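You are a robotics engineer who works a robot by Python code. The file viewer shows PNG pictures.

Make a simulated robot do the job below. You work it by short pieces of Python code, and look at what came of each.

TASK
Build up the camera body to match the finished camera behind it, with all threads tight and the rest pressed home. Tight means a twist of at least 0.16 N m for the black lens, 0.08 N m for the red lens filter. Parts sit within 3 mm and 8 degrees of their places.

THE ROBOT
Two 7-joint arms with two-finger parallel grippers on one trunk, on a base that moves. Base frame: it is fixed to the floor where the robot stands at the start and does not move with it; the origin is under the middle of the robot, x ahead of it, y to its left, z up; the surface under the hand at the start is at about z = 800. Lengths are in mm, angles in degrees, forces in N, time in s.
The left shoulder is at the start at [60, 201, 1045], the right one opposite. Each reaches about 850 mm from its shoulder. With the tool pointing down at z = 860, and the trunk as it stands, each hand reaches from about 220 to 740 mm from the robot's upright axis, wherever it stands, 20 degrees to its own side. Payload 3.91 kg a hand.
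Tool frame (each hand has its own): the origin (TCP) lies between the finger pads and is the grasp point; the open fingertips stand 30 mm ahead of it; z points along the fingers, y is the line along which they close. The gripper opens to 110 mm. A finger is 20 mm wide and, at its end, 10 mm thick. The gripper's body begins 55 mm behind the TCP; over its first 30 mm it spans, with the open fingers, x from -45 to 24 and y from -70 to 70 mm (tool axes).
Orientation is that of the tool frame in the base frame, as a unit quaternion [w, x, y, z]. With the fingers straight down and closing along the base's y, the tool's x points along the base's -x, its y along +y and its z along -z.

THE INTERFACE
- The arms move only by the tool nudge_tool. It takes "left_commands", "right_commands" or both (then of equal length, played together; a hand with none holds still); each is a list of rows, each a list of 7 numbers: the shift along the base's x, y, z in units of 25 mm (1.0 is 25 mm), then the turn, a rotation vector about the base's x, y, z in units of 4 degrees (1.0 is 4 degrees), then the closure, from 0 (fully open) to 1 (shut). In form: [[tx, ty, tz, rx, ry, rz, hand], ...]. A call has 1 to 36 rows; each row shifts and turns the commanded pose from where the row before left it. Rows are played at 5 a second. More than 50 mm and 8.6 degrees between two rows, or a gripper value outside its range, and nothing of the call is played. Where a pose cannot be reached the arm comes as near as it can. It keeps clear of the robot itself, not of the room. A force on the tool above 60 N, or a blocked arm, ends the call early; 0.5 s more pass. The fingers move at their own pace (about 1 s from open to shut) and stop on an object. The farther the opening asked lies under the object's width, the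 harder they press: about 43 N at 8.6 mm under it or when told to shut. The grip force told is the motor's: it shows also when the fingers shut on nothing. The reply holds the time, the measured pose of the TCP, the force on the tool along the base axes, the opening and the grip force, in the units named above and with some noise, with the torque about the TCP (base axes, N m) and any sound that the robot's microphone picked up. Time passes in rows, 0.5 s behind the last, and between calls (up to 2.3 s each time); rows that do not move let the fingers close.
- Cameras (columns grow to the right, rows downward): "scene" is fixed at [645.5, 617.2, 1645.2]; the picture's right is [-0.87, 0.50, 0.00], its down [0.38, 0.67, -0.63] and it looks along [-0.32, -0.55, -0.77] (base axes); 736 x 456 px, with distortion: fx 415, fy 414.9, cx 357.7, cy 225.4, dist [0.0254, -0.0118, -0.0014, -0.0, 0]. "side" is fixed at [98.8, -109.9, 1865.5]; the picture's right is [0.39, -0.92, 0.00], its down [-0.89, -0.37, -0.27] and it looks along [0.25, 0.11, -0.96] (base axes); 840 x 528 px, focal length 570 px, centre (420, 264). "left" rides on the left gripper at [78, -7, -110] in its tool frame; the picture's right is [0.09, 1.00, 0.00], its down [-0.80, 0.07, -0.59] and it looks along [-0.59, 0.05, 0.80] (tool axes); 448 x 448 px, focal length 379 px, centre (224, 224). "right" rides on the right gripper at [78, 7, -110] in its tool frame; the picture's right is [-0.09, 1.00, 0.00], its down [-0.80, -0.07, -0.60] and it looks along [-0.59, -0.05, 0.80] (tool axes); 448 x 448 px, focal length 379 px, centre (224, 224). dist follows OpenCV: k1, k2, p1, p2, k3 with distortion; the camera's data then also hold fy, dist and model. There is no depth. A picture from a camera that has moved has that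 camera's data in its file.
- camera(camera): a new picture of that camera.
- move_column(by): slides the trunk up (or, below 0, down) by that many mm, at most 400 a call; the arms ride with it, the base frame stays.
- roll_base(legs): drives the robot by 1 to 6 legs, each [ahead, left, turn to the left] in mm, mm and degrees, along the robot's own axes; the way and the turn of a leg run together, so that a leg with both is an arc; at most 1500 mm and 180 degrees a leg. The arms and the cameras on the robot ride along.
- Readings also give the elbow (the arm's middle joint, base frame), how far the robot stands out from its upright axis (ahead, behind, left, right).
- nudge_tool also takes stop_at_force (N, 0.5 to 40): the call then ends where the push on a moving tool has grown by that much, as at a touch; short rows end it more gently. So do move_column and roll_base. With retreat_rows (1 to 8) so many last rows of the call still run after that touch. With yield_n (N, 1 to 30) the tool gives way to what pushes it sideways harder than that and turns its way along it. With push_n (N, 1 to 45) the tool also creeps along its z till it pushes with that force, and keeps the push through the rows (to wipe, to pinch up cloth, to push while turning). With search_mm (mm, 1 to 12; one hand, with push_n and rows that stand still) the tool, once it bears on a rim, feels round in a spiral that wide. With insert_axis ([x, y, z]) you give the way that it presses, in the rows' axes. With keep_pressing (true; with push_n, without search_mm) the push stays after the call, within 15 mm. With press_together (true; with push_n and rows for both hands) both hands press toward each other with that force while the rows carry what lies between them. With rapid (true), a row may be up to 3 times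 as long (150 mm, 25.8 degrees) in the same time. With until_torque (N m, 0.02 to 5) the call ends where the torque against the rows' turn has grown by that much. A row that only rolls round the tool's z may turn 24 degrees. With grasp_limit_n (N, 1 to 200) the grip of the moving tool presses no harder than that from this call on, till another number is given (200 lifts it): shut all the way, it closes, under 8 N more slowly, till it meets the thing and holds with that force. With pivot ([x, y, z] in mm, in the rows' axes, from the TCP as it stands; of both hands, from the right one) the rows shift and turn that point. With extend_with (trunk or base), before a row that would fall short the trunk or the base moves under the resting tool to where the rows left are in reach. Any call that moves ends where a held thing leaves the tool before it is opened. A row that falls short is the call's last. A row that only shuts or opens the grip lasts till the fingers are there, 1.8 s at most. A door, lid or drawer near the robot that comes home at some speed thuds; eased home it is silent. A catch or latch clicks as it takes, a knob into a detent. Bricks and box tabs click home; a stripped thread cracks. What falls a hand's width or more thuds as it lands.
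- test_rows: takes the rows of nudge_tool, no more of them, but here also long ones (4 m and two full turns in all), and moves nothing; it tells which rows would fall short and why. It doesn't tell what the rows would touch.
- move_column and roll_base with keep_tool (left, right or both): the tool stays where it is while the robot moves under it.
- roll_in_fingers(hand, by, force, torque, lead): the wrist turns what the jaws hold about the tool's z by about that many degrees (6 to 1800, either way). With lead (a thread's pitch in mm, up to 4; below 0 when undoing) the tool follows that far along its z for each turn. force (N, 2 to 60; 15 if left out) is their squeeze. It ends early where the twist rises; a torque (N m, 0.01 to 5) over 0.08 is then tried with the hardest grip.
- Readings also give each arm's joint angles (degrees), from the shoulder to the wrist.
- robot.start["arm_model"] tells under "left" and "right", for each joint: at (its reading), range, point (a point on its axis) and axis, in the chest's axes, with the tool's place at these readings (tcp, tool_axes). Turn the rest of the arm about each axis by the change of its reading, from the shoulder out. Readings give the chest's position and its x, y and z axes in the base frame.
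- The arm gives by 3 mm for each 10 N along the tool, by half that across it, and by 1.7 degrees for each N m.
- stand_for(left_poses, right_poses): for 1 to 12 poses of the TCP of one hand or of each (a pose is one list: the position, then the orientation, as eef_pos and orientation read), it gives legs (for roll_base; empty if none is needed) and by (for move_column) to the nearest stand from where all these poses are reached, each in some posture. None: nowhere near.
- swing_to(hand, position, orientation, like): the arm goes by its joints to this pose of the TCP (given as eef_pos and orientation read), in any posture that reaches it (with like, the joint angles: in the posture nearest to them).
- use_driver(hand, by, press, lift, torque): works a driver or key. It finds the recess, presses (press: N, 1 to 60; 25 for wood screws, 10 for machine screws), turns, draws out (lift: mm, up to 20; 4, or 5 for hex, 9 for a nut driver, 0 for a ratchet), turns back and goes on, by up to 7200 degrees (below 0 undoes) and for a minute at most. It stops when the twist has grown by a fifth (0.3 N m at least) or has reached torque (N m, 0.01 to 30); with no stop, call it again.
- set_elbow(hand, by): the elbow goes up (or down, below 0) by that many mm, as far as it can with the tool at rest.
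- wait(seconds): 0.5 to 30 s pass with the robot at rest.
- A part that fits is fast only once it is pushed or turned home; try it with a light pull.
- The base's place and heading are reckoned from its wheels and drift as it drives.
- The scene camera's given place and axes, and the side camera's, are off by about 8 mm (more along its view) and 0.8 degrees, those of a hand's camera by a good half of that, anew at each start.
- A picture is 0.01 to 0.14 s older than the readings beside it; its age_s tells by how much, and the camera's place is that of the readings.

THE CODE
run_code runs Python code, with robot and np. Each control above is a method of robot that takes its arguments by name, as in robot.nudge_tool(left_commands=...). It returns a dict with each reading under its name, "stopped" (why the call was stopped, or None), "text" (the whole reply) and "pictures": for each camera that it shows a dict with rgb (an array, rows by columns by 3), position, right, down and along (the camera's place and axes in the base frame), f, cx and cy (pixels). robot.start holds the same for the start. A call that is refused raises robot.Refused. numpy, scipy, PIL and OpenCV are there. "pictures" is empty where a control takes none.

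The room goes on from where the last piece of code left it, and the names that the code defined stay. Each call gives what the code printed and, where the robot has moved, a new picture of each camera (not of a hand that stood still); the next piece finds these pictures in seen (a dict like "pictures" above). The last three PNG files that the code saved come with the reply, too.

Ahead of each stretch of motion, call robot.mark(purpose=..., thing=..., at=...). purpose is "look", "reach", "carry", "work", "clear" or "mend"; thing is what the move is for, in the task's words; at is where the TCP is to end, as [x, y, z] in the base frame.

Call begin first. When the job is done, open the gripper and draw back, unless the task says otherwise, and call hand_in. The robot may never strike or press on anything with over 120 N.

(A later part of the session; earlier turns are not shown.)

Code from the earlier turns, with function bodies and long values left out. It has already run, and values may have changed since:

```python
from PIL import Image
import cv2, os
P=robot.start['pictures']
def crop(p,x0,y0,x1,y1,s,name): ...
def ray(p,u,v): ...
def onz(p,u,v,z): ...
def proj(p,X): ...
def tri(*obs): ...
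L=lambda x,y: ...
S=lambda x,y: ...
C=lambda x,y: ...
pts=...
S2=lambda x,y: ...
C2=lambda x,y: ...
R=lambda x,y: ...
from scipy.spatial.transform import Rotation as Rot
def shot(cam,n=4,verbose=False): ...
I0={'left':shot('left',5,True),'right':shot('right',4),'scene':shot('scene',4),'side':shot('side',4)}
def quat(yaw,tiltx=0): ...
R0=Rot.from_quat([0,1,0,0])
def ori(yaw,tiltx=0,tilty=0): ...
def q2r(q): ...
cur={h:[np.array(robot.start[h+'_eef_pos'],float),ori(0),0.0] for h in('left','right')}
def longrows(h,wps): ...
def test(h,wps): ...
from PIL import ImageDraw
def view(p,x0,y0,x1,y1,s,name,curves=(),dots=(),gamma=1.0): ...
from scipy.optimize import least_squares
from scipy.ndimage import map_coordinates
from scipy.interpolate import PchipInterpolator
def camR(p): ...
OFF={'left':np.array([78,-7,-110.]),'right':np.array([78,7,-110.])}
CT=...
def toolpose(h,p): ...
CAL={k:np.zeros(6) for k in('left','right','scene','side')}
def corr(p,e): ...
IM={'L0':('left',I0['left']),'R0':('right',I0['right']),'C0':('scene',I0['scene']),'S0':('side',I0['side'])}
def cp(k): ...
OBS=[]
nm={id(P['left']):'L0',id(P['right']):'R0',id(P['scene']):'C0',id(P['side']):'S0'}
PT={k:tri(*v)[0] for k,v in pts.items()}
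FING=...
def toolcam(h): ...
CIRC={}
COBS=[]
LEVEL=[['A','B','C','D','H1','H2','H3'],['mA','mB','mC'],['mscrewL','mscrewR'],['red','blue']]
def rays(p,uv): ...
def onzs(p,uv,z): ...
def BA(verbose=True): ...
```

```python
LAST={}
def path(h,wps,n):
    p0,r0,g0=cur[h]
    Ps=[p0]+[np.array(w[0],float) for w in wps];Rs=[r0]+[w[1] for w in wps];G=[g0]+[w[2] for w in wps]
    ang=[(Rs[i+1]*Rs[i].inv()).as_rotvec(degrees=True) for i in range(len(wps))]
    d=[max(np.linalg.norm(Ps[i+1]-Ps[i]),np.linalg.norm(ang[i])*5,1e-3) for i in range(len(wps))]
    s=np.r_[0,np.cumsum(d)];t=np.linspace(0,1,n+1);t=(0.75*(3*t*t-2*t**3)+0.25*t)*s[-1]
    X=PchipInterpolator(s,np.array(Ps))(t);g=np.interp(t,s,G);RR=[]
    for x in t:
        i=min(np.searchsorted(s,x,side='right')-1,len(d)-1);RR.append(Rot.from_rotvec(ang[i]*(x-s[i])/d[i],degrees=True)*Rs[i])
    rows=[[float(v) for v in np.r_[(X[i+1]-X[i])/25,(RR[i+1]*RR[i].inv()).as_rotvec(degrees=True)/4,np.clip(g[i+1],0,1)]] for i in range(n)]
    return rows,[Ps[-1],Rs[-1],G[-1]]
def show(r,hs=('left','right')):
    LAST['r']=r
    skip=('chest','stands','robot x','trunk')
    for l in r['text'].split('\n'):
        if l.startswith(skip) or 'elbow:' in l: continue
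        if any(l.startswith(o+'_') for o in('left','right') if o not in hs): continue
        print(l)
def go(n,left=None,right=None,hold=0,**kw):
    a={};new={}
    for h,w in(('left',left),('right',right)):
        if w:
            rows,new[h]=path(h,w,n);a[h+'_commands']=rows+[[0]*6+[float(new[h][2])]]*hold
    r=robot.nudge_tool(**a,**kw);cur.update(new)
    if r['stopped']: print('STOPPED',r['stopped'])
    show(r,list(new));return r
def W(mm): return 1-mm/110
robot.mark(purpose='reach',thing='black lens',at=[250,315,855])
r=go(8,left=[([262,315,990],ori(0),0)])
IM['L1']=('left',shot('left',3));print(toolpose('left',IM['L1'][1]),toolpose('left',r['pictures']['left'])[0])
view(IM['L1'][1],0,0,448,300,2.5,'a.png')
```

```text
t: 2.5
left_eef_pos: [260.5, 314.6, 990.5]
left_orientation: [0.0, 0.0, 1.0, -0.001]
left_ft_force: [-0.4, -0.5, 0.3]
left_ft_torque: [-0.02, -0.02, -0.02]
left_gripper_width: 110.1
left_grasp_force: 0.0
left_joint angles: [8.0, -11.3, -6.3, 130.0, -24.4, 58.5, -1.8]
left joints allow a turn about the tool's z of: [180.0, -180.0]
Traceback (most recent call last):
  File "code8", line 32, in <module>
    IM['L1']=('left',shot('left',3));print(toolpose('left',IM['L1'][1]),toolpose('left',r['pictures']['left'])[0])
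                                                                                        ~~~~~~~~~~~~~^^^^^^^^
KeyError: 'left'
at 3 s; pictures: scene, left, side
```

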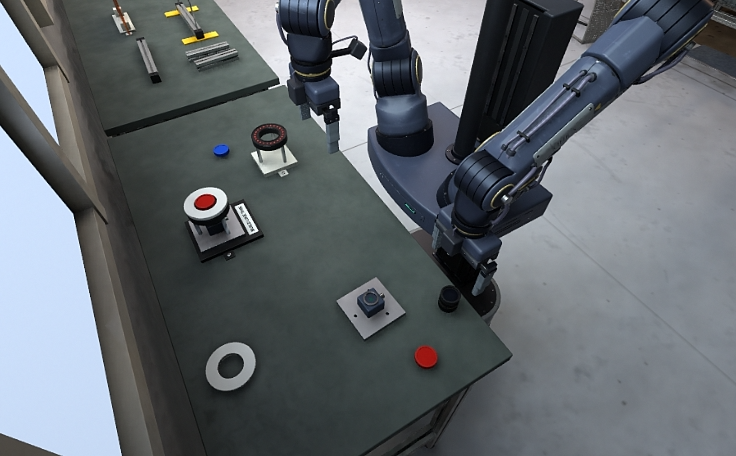

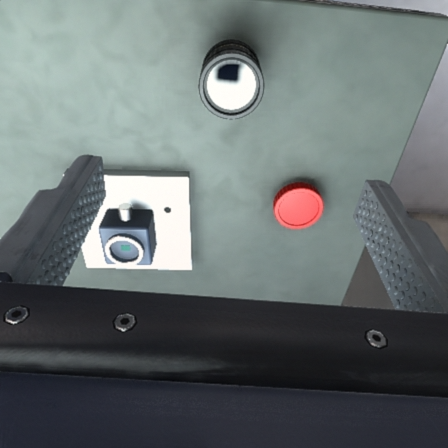

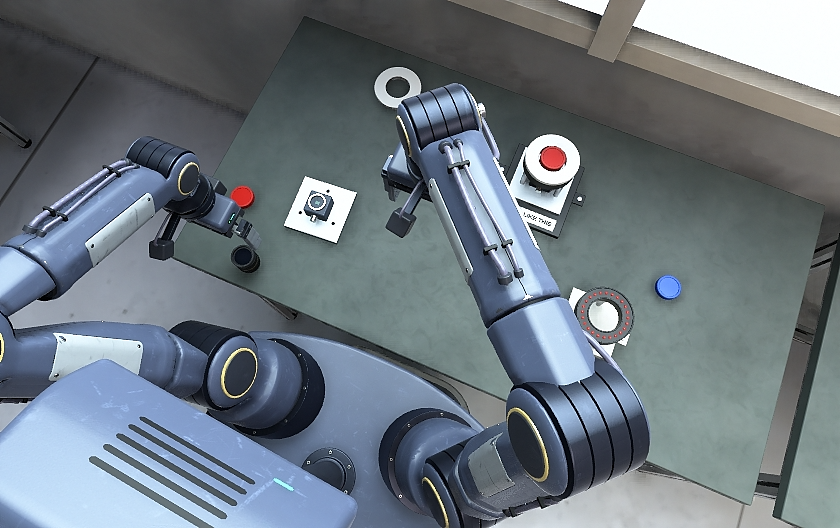

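```python
print(toolpose('left',IM['L1'][1]),toolpose('left',seen['left'])[0],r['chest position'],r['robot x, y, heading'])
def fk(h,r):
    m=robot.start['arm_model'][h];q=np.array(r[h+'_joint angles'])-m['at'];p=np.array(m['tcp']);A=np.array(m['tool_axes']).T
    for i in range(6,-1,-1):
        Rr=Rot.from_rotvec(np.array(m['axis'][i])*q[i],degrees=True);c=np.array(m['point'][i]);p=c+Rr.apply(p-c);A=Rr.as_matrix()@A
    Cx=np.array(r['chest axes']).T
    return np.array(r['chest position'])+Cx@p
print(fk('left',r))
IM['C1']=('scene',shot('scene',3))
view(IM['L1'][1],185,30,280,130,10,'a.png',gamma=.7)
view(IM['L1'][1],75,160,205,280,8,'b.png')
view(IM['C1'][1],405,275,475,375,10,'c.png',gamma=.55)
```

```text
(array([260.32, 315.46, 991.14]), array([[-1., -0.,  0.],
       [-0.,  1.,  0.],
       [-0.,  0., -1.]])) [260.32 315.46 991.14] [0.7, 0.3, 1044.4] [1.7, -3.4, -0.2]
[259.9  314.53 991.41]
at 3 s; pictures: a.png, b.png, c.png
```

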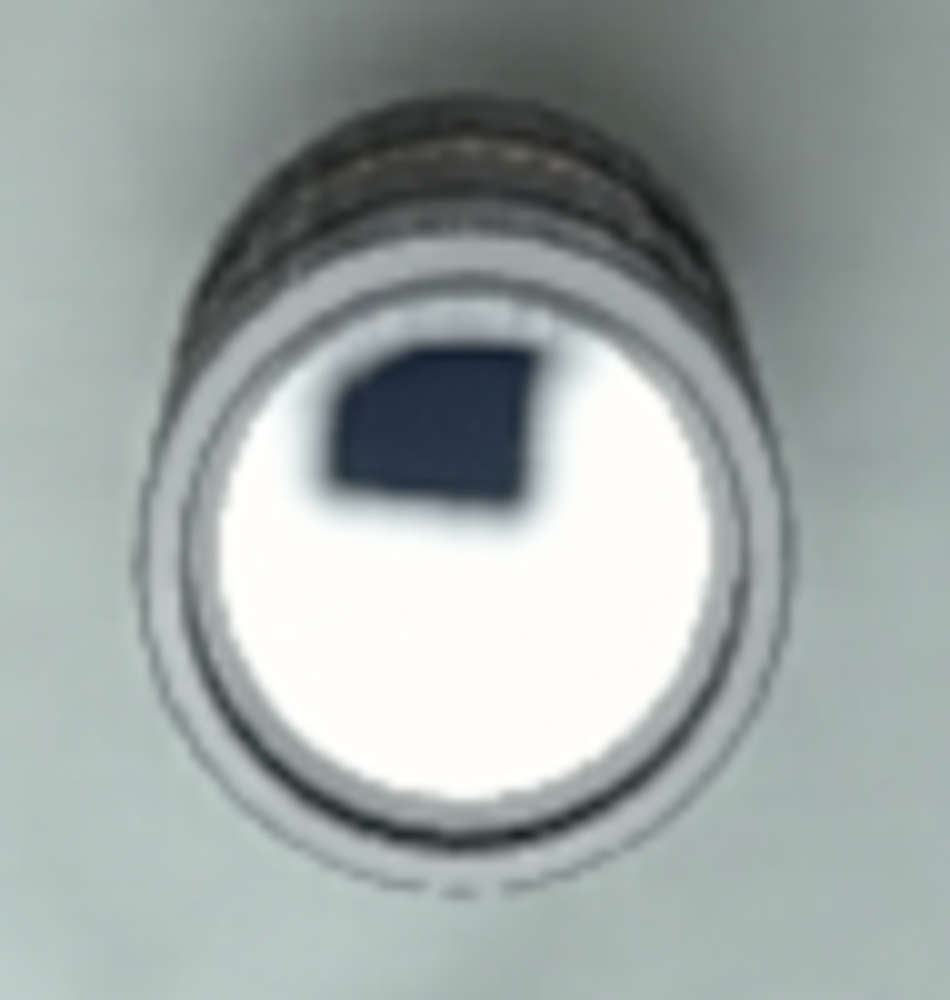

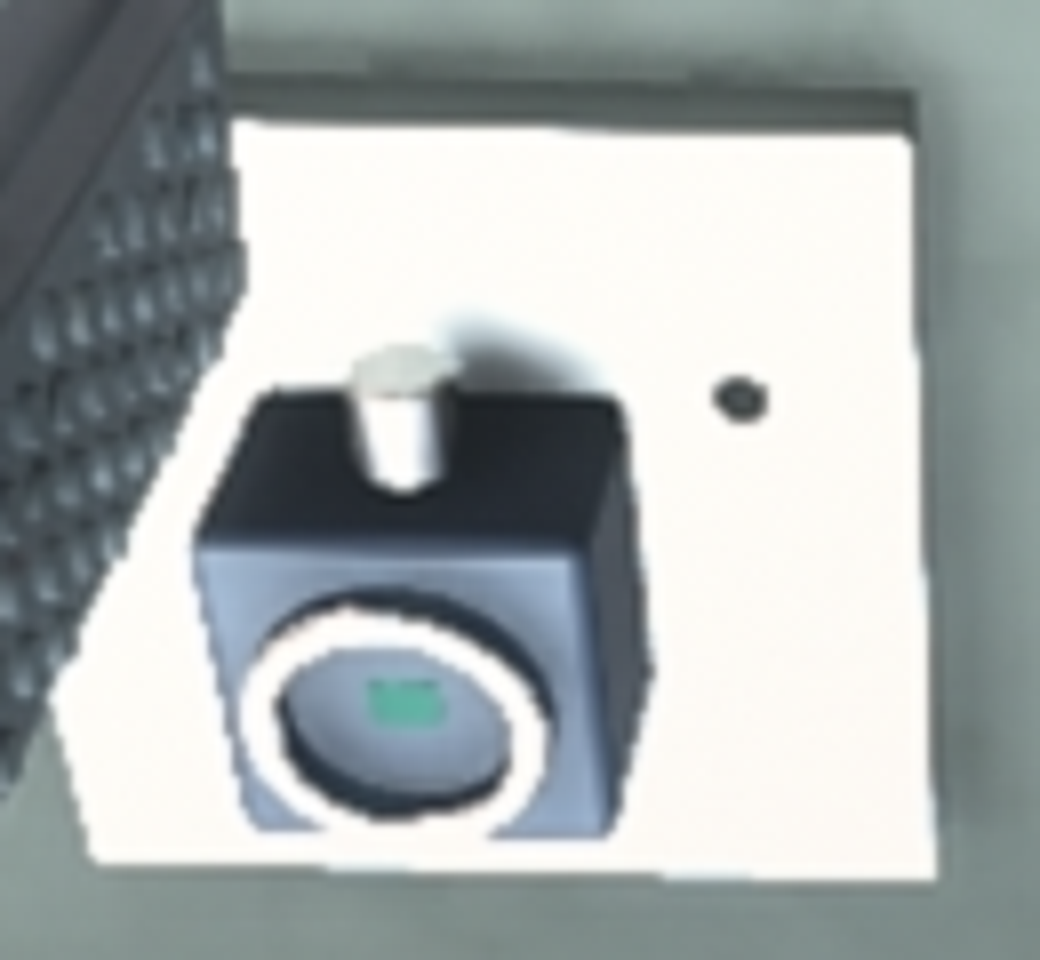

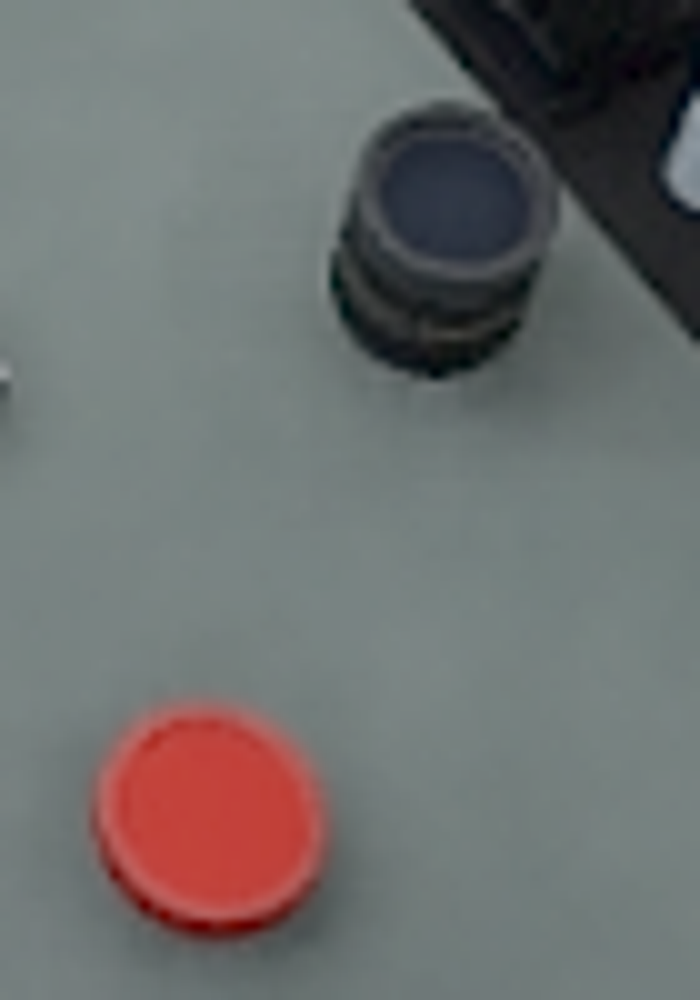

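```python
def circ3(c,a0=0,a1=360,n=73):
    a=np.radians(np.linspace(a0,a1,n));return np.c_[c[0]+c[3]*np.cos(a),c[1]+c[3]*np.sin(a),np.full(n,c[2])]
def edges(p,c,pol,ch=(1/3,1/3,1/3),arcs=((0,360),),w=2.5,step=6,thr=4):
    # pol=+1: brighter outside
    g=np.asarray(p['rgb'],float)@np.array(ch);out=[]
    for a0,a1 in arcs:
        n=max(2,int((a1-a0)/step));u=proj(p,circ3(c,a0,a1,n));u2=proj(p,circ3([*c[:3],c[3]+.1],a0,a1,n))
        for a,b in zip(u,u2):
            d=(b-a)/np.linalg.norm(b-a);t=np.arange(-w-.5,w+.51,.1);q=a+t[:,None]*d
            v=map_coordinates(g,[q[:,1]-.5,q[:,0]-.5],order=1,mode='nearest');gr=pol*(v[10:]-v[:-10]);tt=t[5:-5]
            i=np.argmax(gr)
            if gr[i]<thr or i in(0,len(gr)-1): continue
            m=(abs(tt-tt[i])<1.0);ww=np.clip(gr[m]-.4*gr[i],0,None);out.append(a+d*(ww@tt[m]/ww.sum()))
    return np.array(out)
def fitc(p,uv,z,r=None):
    X=onzs(p,uv,z)[:,:2];c0=X.mean(0)
    s=least_squares(lambda x:np.linalg.norm(X-x[:2],axis=1)-(x[2] if r is None else r+0*x[2]),np.r_[c0,np.linalg.norm(X-c0,axis=1).mean()],loss='soft_l1',f_scale=.3)
    return np.array([s.x[0],s.x[1],z,s.x[2] if r is None else r]),s.fun
def findc(p,c,pol,it=3,**kw):
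    for i in range(it):
        uv=edges(p,c,pol,**kw);c,res=fitc(p,uv,c[2])
    k=abs(res)<max(2.5*np.median(abs(res))*1.48,.15)
    return c,uv[k],float(np.std(res[k]))
def addc(im,name,c,pol,**kw):
    c,uv,s=findc(cp(im),np.array(c,float),pol,**kw);print(im,name,c,len(uv),round(s,2))
    COBS[:]=[o for o in COBS if o[:2]!=(im,name)];COBS.append((im,name,uv));CIRC.setdefault(name,c);return uv
# average pose readings of the hand pictures
IM['L0'][1]['position']=IM['L0'][1]['position']+np.array([-.3,-.35,.9]);IM['L1'][1]['position']=IM['L1'][1]['position']+np.array([.1,-.45,-.3])
for k,(x,y) in {'B':(912,138),'C':(936,880),'D':(92,863),'H2':(741,399)}.items(): OBS.append(('L1',k,75+x/8,160+y/8,.4))
OBS[:]=[o for o in OBS if o[1]!='lens'];PT.pop('lens')
ims=[]
for im in('L0','L1','C1','S0'):
    u1=addc(im,'mount',[401.7,234.9,842.5,13],+1,w=1.8 if im[0]=='L' else 1.2)
    u2=addc(im,'red',[364.5,389.2,808,22],-1,ch=(1,0,0))
u=addc('L1','lensin',[*onz(cp('L1'),231.5,86,845),18],+1,w=1.5)
COBS.append(('L1','lens',np.array([(142,565),(790,560),(465,232),(460,892),(240,800),(690,800)])/10+[185,30]));CIRC['lens']=np.array([250,315,845,21.])
COBS[:]=[o for o in COBS if o[1]!='lensin'];CIRC.pop('lensin')
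COBS.append(('C1','lens',np.array([(355,185),(558,200),(450,100),(462,284)])/10+[405,275]))
COBS.append(('S0','lens',np.array([(97,575),(237,572),(168,508),(167,639)])/6+[215,160]))
BA()
view(IM['L1'][1],60,30,340,280,4,'a.png',[proj(cp('L1'),circ3(c)) for c in CIRC.values()]+[proj(cp('L1'),circ3([*CIRC['lens'][:2],801,CIRC['lens'][3]]))],[o[2] for o in COBS if o[0]=='L1'])
print('plate bottom', [ (z,proj(cp('L1'),np.r_[PT['B'][:2],z])[0]) for z in(794,796,798)],75+917/8,160+92/8)
```

```text
L0 mount [402.5  234.1  842.5   13.06] 59 0.22
L0 red [365.37 389.01 808.    22.5 ] 59 0.16
L1 mount [404.06 234.48 842.5   12.97] 58 0.27
L1 red [366.96 389.98 808.    22.58] 60 0.22
C1 mount [402.3  234.97 842.5   12.92] 57 0.37
C1 red [364.62 388.91 808.    22.5 ] 56 0.2
S0 mount [401.86 235.65 842.5   13.03] 60 0.38
S0 red [364.54 389.68 808.    22.35] 57 0.26
L1 lensin [251.77 314.63 845.    18.93] 60 0.13
  big left 2.2
  big scene 3.0
cost 27.347097575095347 hw 9.377060755097522 tz 29.68256644425865
left [-3.61 -3.63 -2.37  0.43 -0.12 -0.1 ] [0.65 0.67 0.72 0.18 0.2  0.08]
right [ 1.76  2.05  5.98 -0.37  0.    0.18] [0.56 0.65 0.69 0.18 0.17 0.12]
scene [-3.19 -1.72 22.52 -0.22 -0.07  0.78] [3.46 3.19 2.35 0.19 0.21 0.16]
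side [-0.16 -0.17 11.06 -0.04 -0.27  0.04] [3.74 3.83 2.62 0.21 0.19 0.12]
A [350.12 176.66 807.21] [0.82 0.81 1.08]
B [342.9  286.74 807.24] [0.72 0.64 1.06]
C [453.04 293.82 807.32] [0.95 0.82 1.07]
D [460.15 183.75 807.21] [1.01 0.93 1.06]
H1 [383.43 198.94 807.3 ] [0.83 0.82 1.07]
H2 [379.05 268.27 807.32] [0.78 0.7  1.06]
H3 [441.   237.4  807.29] [0.91 0.86 1.08]
mount [400.75 234.88 844.81] [0.86 0.74 1.59]
red [364.22 388.54 811.05] [0.82 0.86 1.63]
mred [ 621.64 -145.1   916.65] [1.8  1.57 2.16]
mdiff [ 621.27 -146.    910.69] [1.8  1.58 2.18]
ring [ 389.32 -325.87  892.11] [1.71 1.95 2.57]
blue [ 512.62 -436.72  811.05] [2.03 2.32 1.67]
mA [ 566.36 -200.59  819.81] [1.6 1.5 1.8]
mB [566.26 -89.46 819.79] [1.52 1.27 1.8 ]
mC [676.62 -90.31 819.75] [1.83 1.4  1.79]
mscrewL [621.1  -62.84 802.37] [1.68 1.31 2.01]
mscrewR [ 620.72 -227.3   802.38] [1.94 1.72 2.04]
diff [710.6  203.71 805.81] [1.56 1.4  2.27]
mount [401.11 234.93 845.56  12.87] [0.72 0.63 1.   0.12]
red [364.69 388.39 812.07  22.26] [0.75 0.7  1.06 0.14]
lens [251.24 314.74 847.77  21.22] [0.57 0.42 1.2  0.15]
plate bottom [(794, array([189.86, 170.12])), (796, array([189.7 , 171.17])), (798, array([189.53, 172.23]))] 189.625 171.5
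at 3 s; pictures: a.png
```

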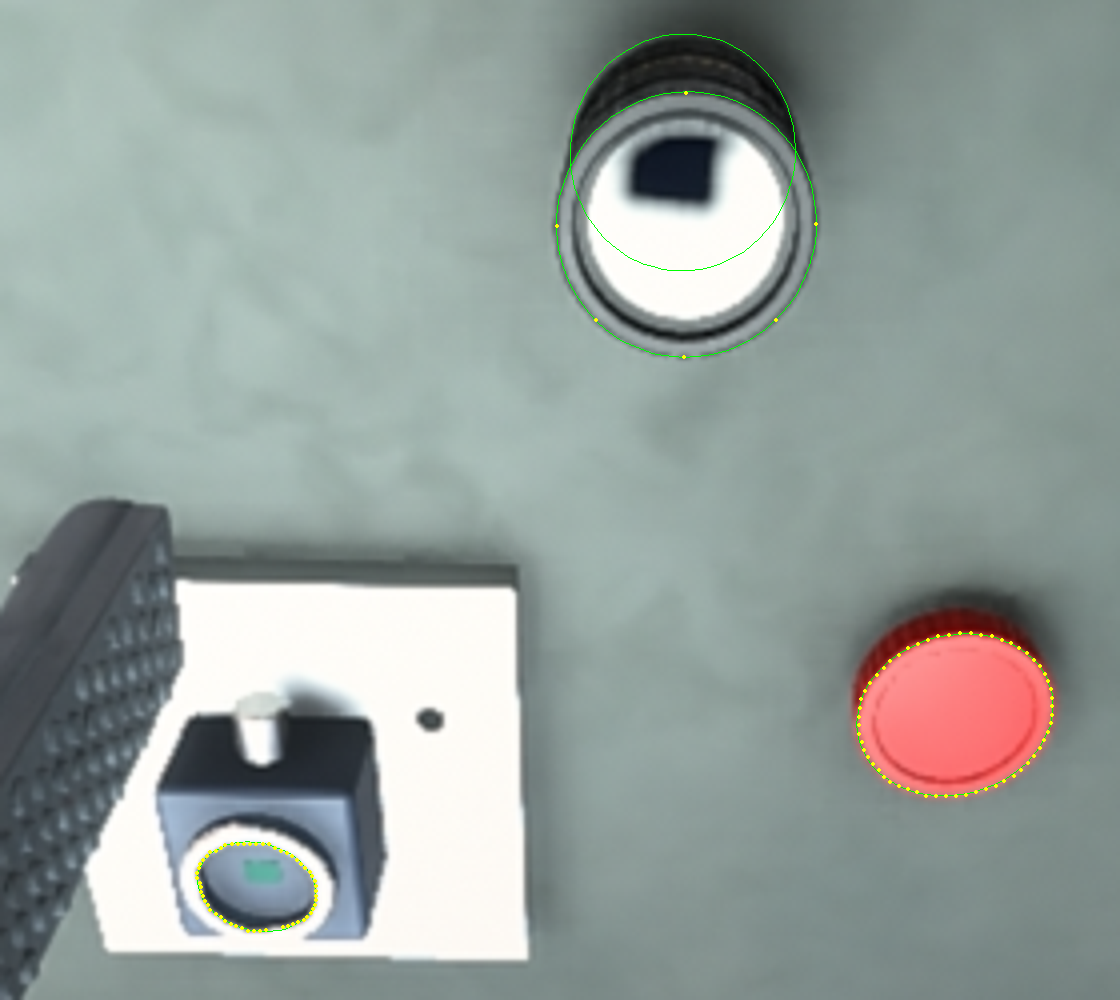

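```python
def snap(h,key,r=None):
    r=r or LAST['r'];p=shot(h,3);t,_=toolpose(h,p);e=np.array(r[h+'_eef_pos'])
    m=(t+e)/2;p['position']=p['position']+m-t;IM[key]=(h,p);print(key,'cam-tcp',t,'eef',e,'fk',fk(h,r));return m
cur['left'][0]=np.array([260.4,315,990.9])
r=go(10,left=[([251.3,314.8,905],ori(0),W(66)),([251.2,314.8,853],ori(0),W(60))])
m=snap('left','L2')
view(IM['L2'][1],100,120,360,320,4,'a.png',[proj(cp('L2'),circ3(CIRC['lens']))],gamma=.7)
```

```text
t: 5.1
left_eef_pos: [252.9, 315.8, 852.9]
left_orientation: [0.0, 0.0, 1.0, 0.0]
left_ft_force: [-0.5, -0.7, 0.1]
left_ft_torque: [0.01, 0.01, 0.03]
left_gripper_width: 59.2
left_grasp_force: 0.1
left_joint angles: [14.0, 13.2, -15.2, 140.2, -40.3, 22.2, 8.5]
left joints allow a turn about the tool's z of: [190.0, -270.0]
L2 cam-tcp [252.68 316.28 851.64] eef [252.9 315.8 852.9] fk [250.81 314.41 853.37]
at 5 s; pictures: scene, left, side, a.png
```

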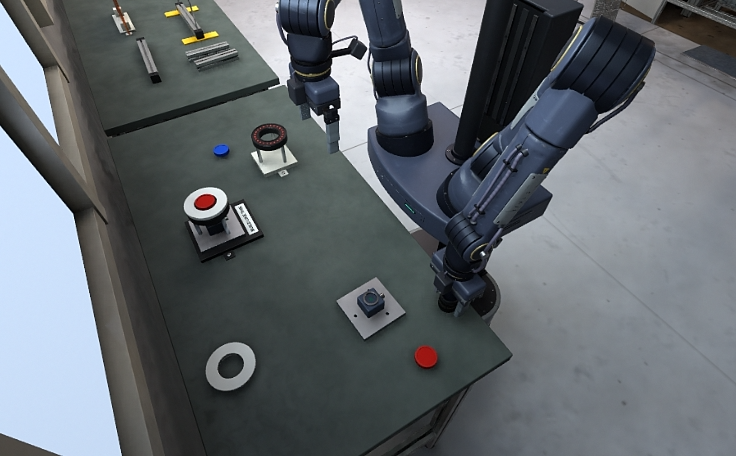

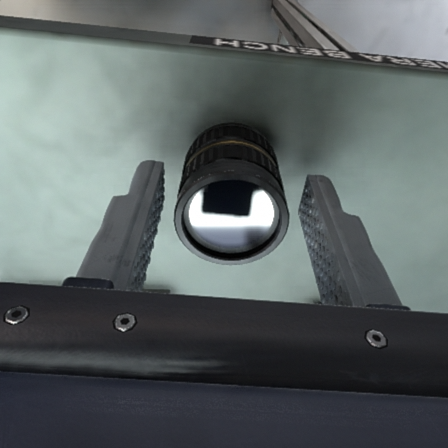

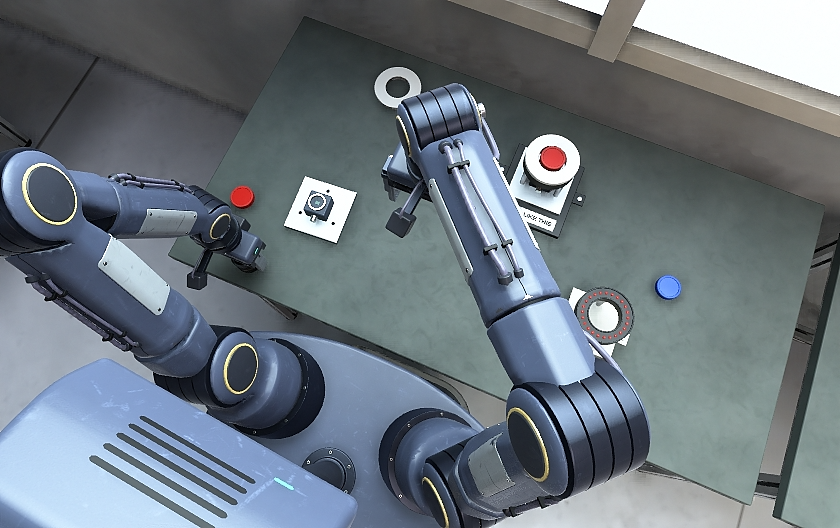

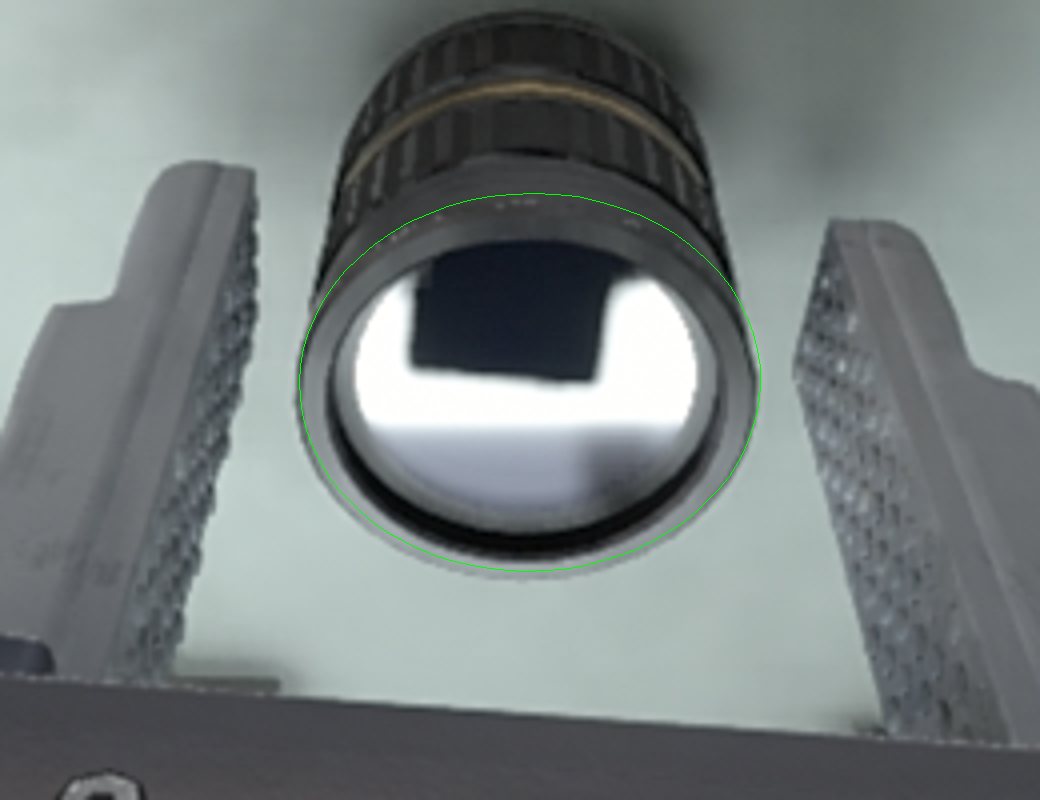

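```python
FING+= [('left',1,-29.6,163.5,162),('left',1,29.6,307.75,175),('left',-1,29.6,298.75,212)]
COBS.append(('L2','lens',np.array([(296,400),(758,385),(525,579),(360,520),(690,523),(525,211)])/4+[100,120]))
u=addc('L2','lensin',[251.9,314.5,847.7,18],+1,w=1.5,arcs=((-80,80),))
u=addc('L1','lensin',[251.4,314.7,847.7,18.4],+1,w=1.5)
BA()
view(IM['L2'][1],160,110,300,280,6,'a.png',[proj(cp('L2'),circ3(CIRC[k])) for k in('lens','lensin')]+[proj(cp('L2'),circ3([*CIRC['lens'][:2],z,21.2],100,260)) for z in(802,)],gamma=.6)
print(m)
```

```text
L2 lensin [253.4  314.18 847.7   17.98] 23 0.19
L1 lensin [251.07 314.67 847.7   18.72] 60 0.13
  big ('L2', 'lens') 2.4
  big ('L2', 'lensin') 4.2
  big ('L1', 'lensin') 2.2
  big right 2.6
  big scene 3.0
cost 47.13084734699311 hw 9.426325835405356 tz 29.670177240352714
left [-3.14 -4.63 -2.26  0.05 -0.26 -0.17] [0.28 0.54 0.68 0.13 0.09 0.07]
right [ 1.92  1.34  5.84 -0.64 -0.06  0.22] [0.47 0.61 0.69 0.16 0.14 0.12]
scene [-3.68 -2.46 21.22 -0.25 -0.11  0.85] [3.39 3.17 2.24 0.19 0.2  0.15]
side [-1.09  0.08 10.    0.03 -0.18  0.05] [3.71 3.8  2.58 0.2  0.19 0.11]
A [351.53 176.52 807.92] [0.67 0.51 1.  ]
B [344.19 286.48 807.92] [0.6  0.36 0.98]
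C [454.59 293.49 808.07] [0.81 0.48 0.99]
D [461.72 183.24 808.  ] [0.9  0.6  0.98]
H1 [384.84 198.71 808.02] [0.7  0.51 1.  ]
H2 [380.4  268.   808.02] [0.66 0.4  0.98]
H3 [442.47 237.08 808.02] [0.78 0.54 1.  ]
mount [402.02 234.64 845.33] [0.77 0.5  1.54]
red [365.65 388.11 811.57] [0.7  0.57 1.58]
mred [ 622.83 -145.64  917.81] [1.7  1.46 2.12]
mdiff [ 622.47 -146.55  911.83] [1.7  1.46 2.13]
ring [ 390.3  -326.47  892.89] [1.61 1.89 2.54]
blue [ 513.9  -437.75  811.58] [1.93 2.2  1.62]
mA [ 567.57 -201.15  820.84] [1.51 1.38 1.74]
mB [567.51 -89.92 820.82] [1.43 1.14 1.74]
mC [678.13 -90.96 820.79] [1.73 1.23 1.74]
mscrewL [622.52 -63.4  803.43] [1.59 1.13 1.96]
mscrewR [ 622.09 -228.    803.45] [1.86 1.58 1.99]
diff [712.17 203.24 806.85] [1.48 1.16 2.23]
mount [402.34 234.67 846.19  12.9 ] [0.61 0.35 0.94 0.12]
red [366.12 388.09 812.32  22.28] [0.62 0.38 1.01 0.13]
lens [252.23 314.7  848.05  21.11] [0.47 0.17 0.94 0.12]
lensin [251.78 314.29 848.85  18.4 ] [0.57 0.17 1.04 0.16]
[252.79 316.04 852.27]
at 5 s; pictures: a.png
```

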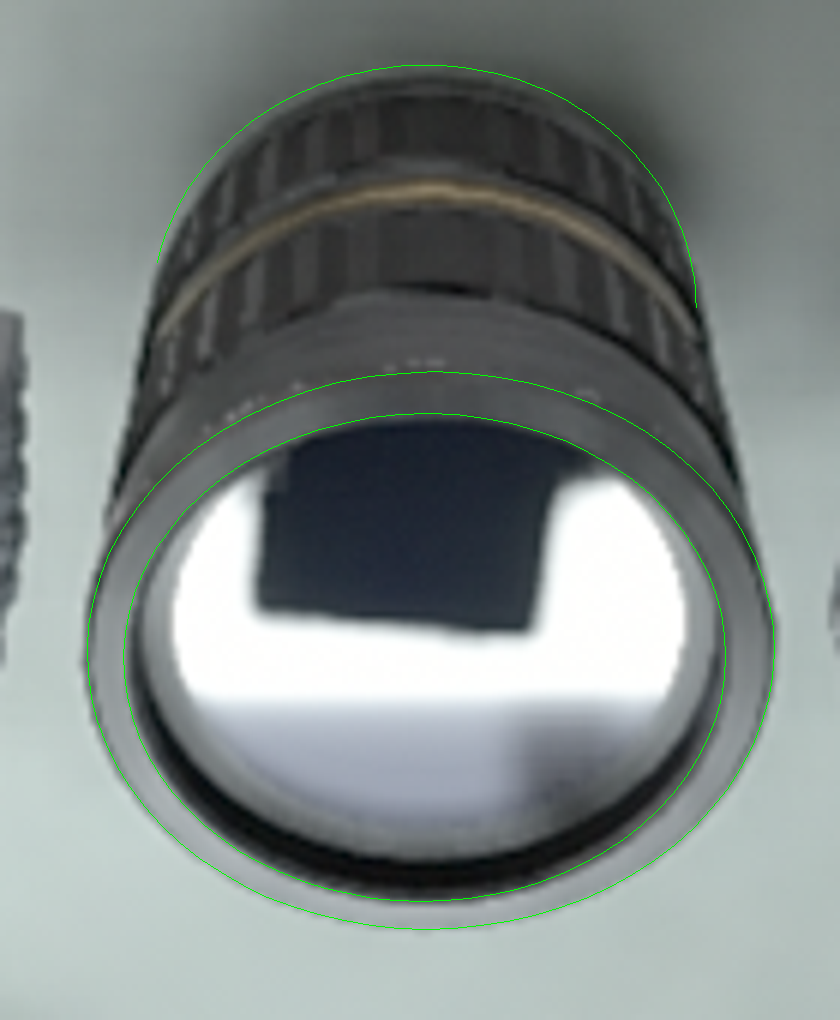

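```python
COBS[:]=[o for o in COBS if o[1]!='lensin'];CIRC.pop('lensin')
cur['left'][0]=m.copy()
robot.mark(purpose='reach',thing='black lens',at=[252,315,852])
r=robot.nudge_tool(left_commands=[[-.4/25,-1.3/25,0,0,0,0,W(52)],[0,0,0,0,0,0,1],[0,0,0,0,0,0,1]]);show(r,['left'])
cur['left'][0]=m+[-.4,-1.3,0];cur['left'][2]=1.0
m=snap('left','L3')
RP=Rot.from_euler('z',3.5,degrees=True)*ori(90,52)
tipc=np.array([405.8,192,808.]);PR=tipc-RP.apply([10,0,30]);print(PR)
wl=[([252,315,925],ori(0)),([402.5,235,925],ori(0)),([402.5,235,896],ori(0)),([402.5,235,896],ori(-50)),([402.5,235,896],ori(-100)),([402.5,235,896],ori(0)),([402.5,235,896],ori(45)),([402.5,235,896],ori(90))]
wr=[(PR+[0,-40,60],RP),(PR+[0,0,8],RP)]+[(PR,RP)]*6
print(robot.test_rows(left_commands=longrows('left',wl),right_commands=longrows('right',wr))['text'])
```

```text
t: 6.4
left_eef_pos: [251.8, 315.0, 852.9]
left_orientation: [0.0, 0.0, 1.0, 0.0]
left_ft_force: [0.9, 0.5, 1.4]
left_mean force: [0.73, -0.62, 2.38]
left_ft_torque: [0.03, -0.05, -0.04]
left_gripper_width: 42.1
left_grasp_force: 42.7
left_joint angles: [13.9, 13.0, -15.1, 140.3, -40.2, 22.4, 8.4]
left joints allow a turn about the tool's z of: [190.0, -270.0]
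L3 cam-tcp [250.92 315.68 852.94] eef [251.8 315.  852.9] fk [250.45 313.51 854.12]
[406.87 174.55 834.35]
every row is in reach
at 6 s; pictures: scene, left, side
```

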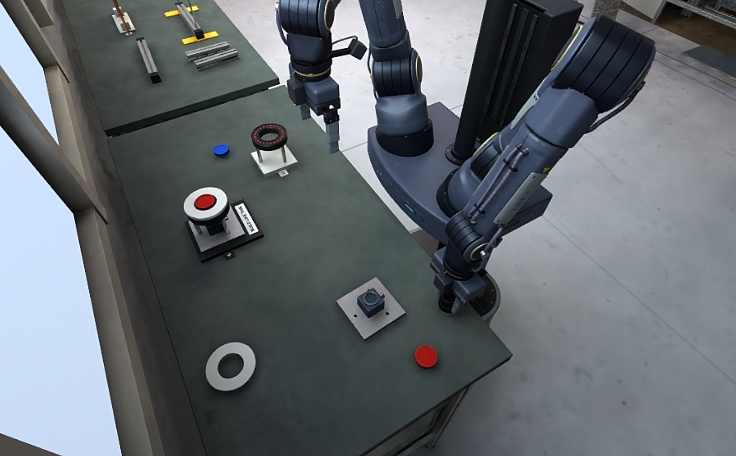

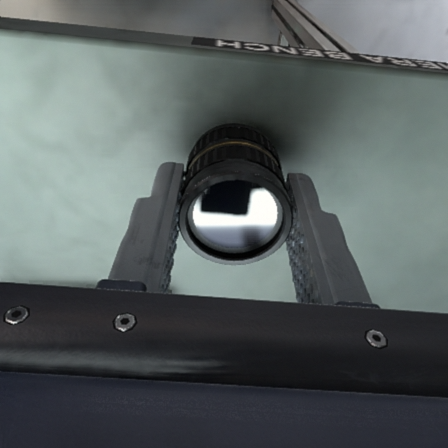

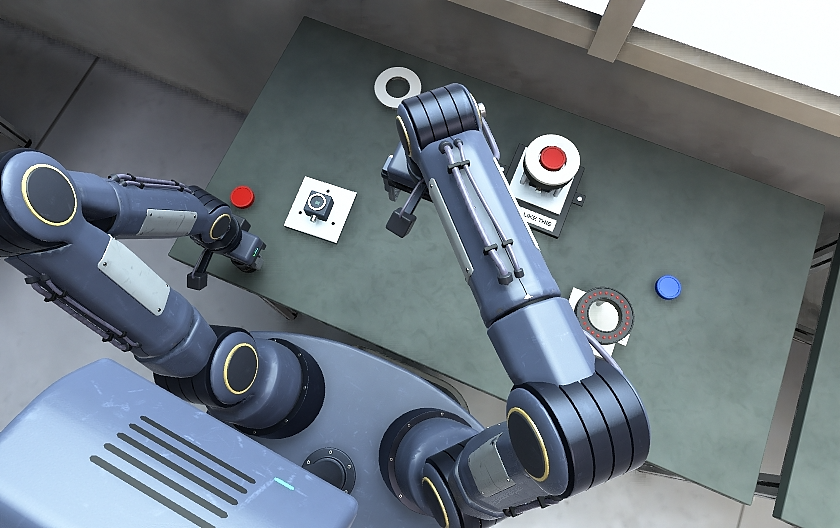

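```python
cur['left'][0]=np.array([250.8,313.9,853.2])
cur['right'][0]=np.array([376.2,-11.5,1136.2])
robot.mark(purpose='carry',thing='black lens',at=[402.5,235,900])
r=go(20,left=[([254,313,900],ori(0),1),([310,283,935],ori(0),1),([402.6,234.8,920],ori(0),1)],right=[(PR+[0,-25,70],RP,W(64)),(PR+[0,0,15],RP,W(64))])
mL=snap('left','L4');mR=snap('right','R1')
view(IM['R1'][1],100,100,360,320,4,'a.png',[proj(cp('R1'),circ3(CIRC['mount'])),proj(cp('R1'),[PT[k] for k in 'ABCDA'])],gamma=.7)
```

```text
t: 11.5
left_eef_pos: [402.4, 234.4, 917.9]
left_orientation: [-0.004, 0.0, 1.0, -0.001]
left_ft_force: [0.0, 0.0, -0.5]
left_ft_torque: [0.02, -0.03, 0.0]
left_gripper_width: 42.1
left_grasp_force: 42.8
left_joint angles: [-0.9, 22.0, -1.6, 114.5, -27.1, 46.8, 18.7]
right_eef_pos: [406.9, 174.6, 850.0]
right_orientation: [-0.3, 0.653, -0.617, -0.321]
right_ft_force: [0.5, -0.1, 0.4]
right_ft_torque: [0.03, 0.01, 0.02]
right_gripper_width: 64.9
right_grasp_force: 0.0
right_joint angles: [0.6, 70.3, 36.3, 99.5, -12.2, 10.4, -68.9]
left joints allow a turn about the tool's z of: [220.0, -230.0]
right joints allow a turn about the tool's z of: [310.0, -150.0]
L4 cam-tcp [402.18 235.62 918.14] eef [402.4 234.4 917.9] fk [401.13 234.02 920.6 ]
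R1 cam-tcp [407.5  174.28 849.93] eef [406.9 174.6 850. ] fk [405.65 174.77 850.76]
at 12 s; pictures: scene, right, left, side, a.png
```

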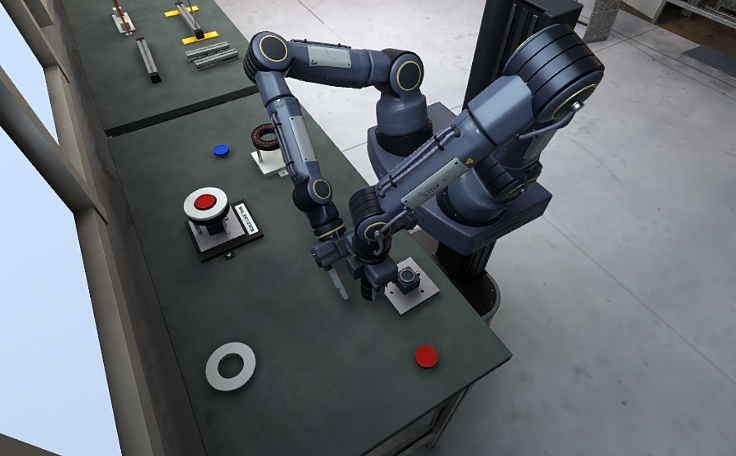

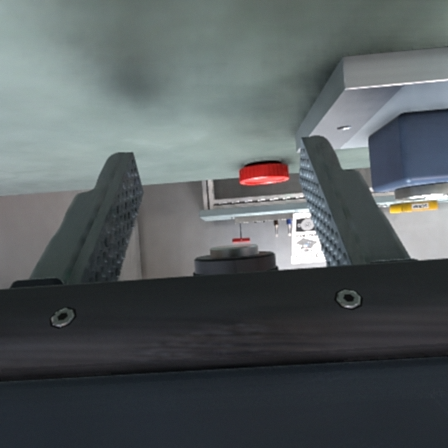

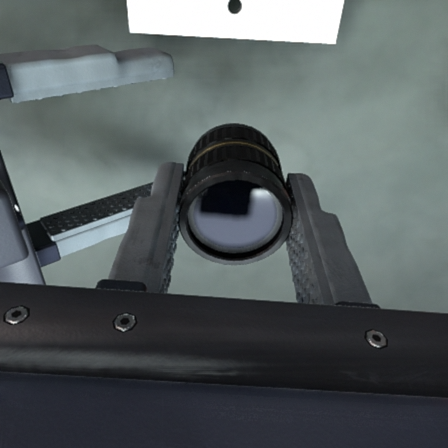

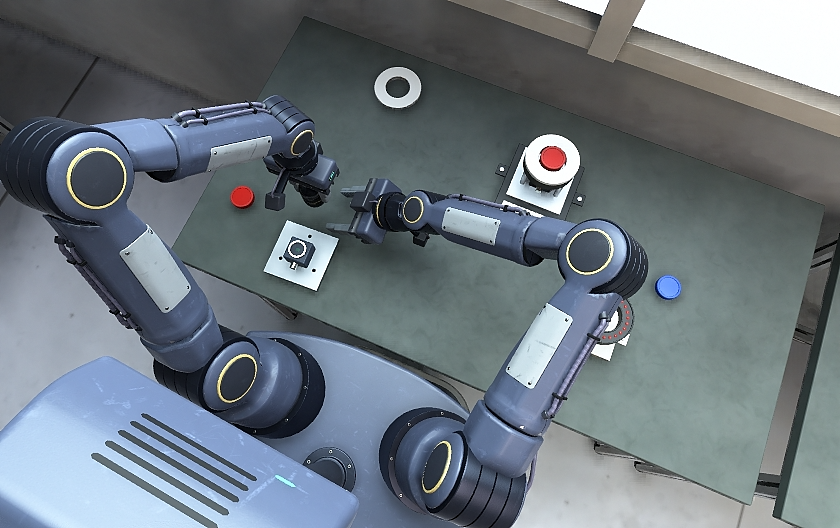

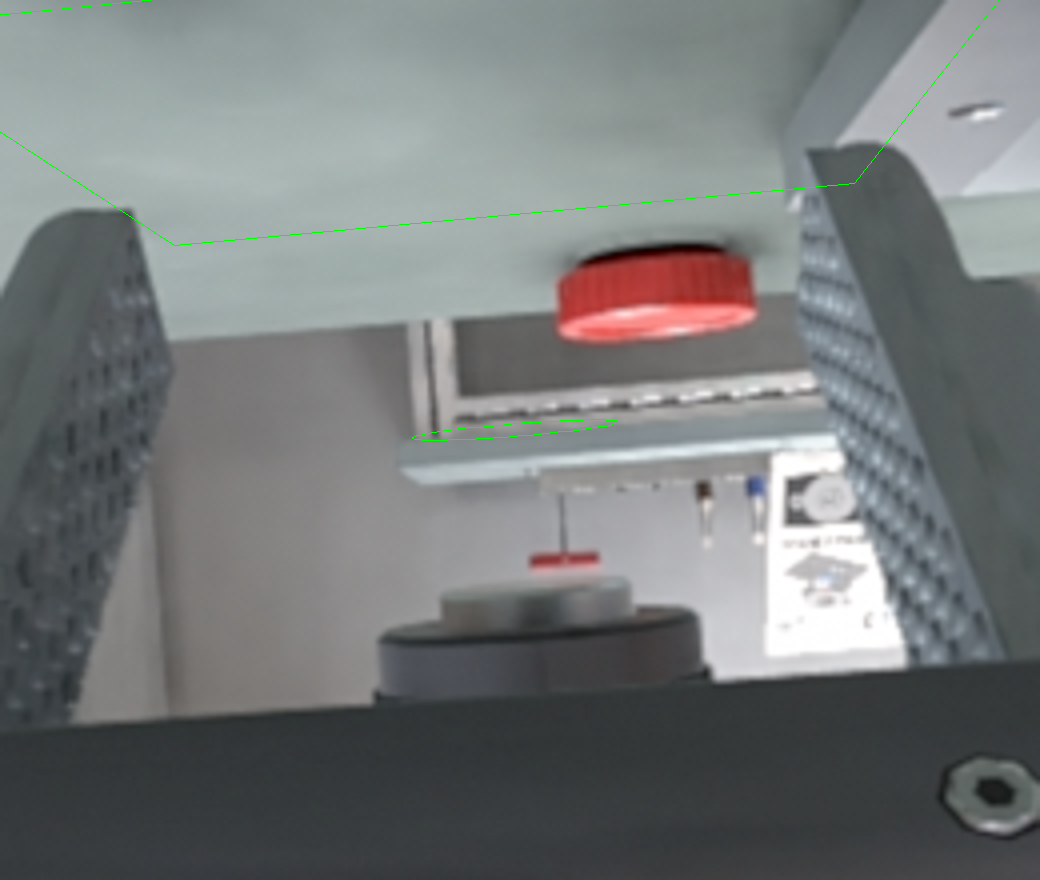

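```python
print(r['text'])
IM['C2']=('scene',shot('scene',3));IM['S2']=('side',shot('side',3))
view(IM['S2'][1],250,205,360,305,9,'a.png')
view(IM['C2'][1],365,245,455,325,11,'b.png',gamma=.7)
a=view(IM['R1'][1],280,30,448,220,4,None,gamma=.8);b=view(IM['L4'][1],110,0,360,60,4,None)
im=Image.new('RGB',(1000,1000));im.paste(a,(0,0));im.paste(b,(0,760));im.save('c.png')
```

```text
t: 11.5
left_eef_pos: [402.4, 234.4, 917.9]
left_orientation: [-0.004, 0.0, 1.0, -0.001]
left_ft_force: [0.0, 0.0, -0.5]
left_ft_torque: [0.02, -0.03, 0.0]
left_gripper_width: 42.1
left_grasp_force: 42.8
left_joint angles: [-0.9, 22.0, -1.6, 114.5, -27.1, 46.8, 18.7]
left_elbow: [185.1, 306.7, 1341.5]
right_eef_pos: [406.9, 174.6, 850.0]
right_orientation: [-0.3, 0.653, -0.617, -0.321]
right_ft_force: [0.5, -0.1, 0.4]
right_ft_torque: [0.03, 0.01, 0.02]
right_gripper_width: 64.9
right_grasp_force: 0.0
right_joint angles: [0.6, 70.3, 36.3, 99.5, -12.2, 10.4, -68.9]
right_elbow: [380.9, -244.1, 1151.5]
left joints allow a turn about the tool's z of: [220.0, -230.0]
right joints allow a turn about the tool's z of: [310.0, -150.0]
trunk travel left (down, up): [-489.0, 101.0]
robot x, y, heading: [1.7, -3.4, -0.2]
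stands out: [469.0, 287.0, 373.0, 311.0]
chest position: [1.7, 1.2, 1044.7]
chest axes: [[1.0, 0.0, -0.0021], [0.0, 1.0, -0.0006], [0.0021, 0.0006, 1.0]]
at 12 s; pictures: a.png, b.png, c.png
```

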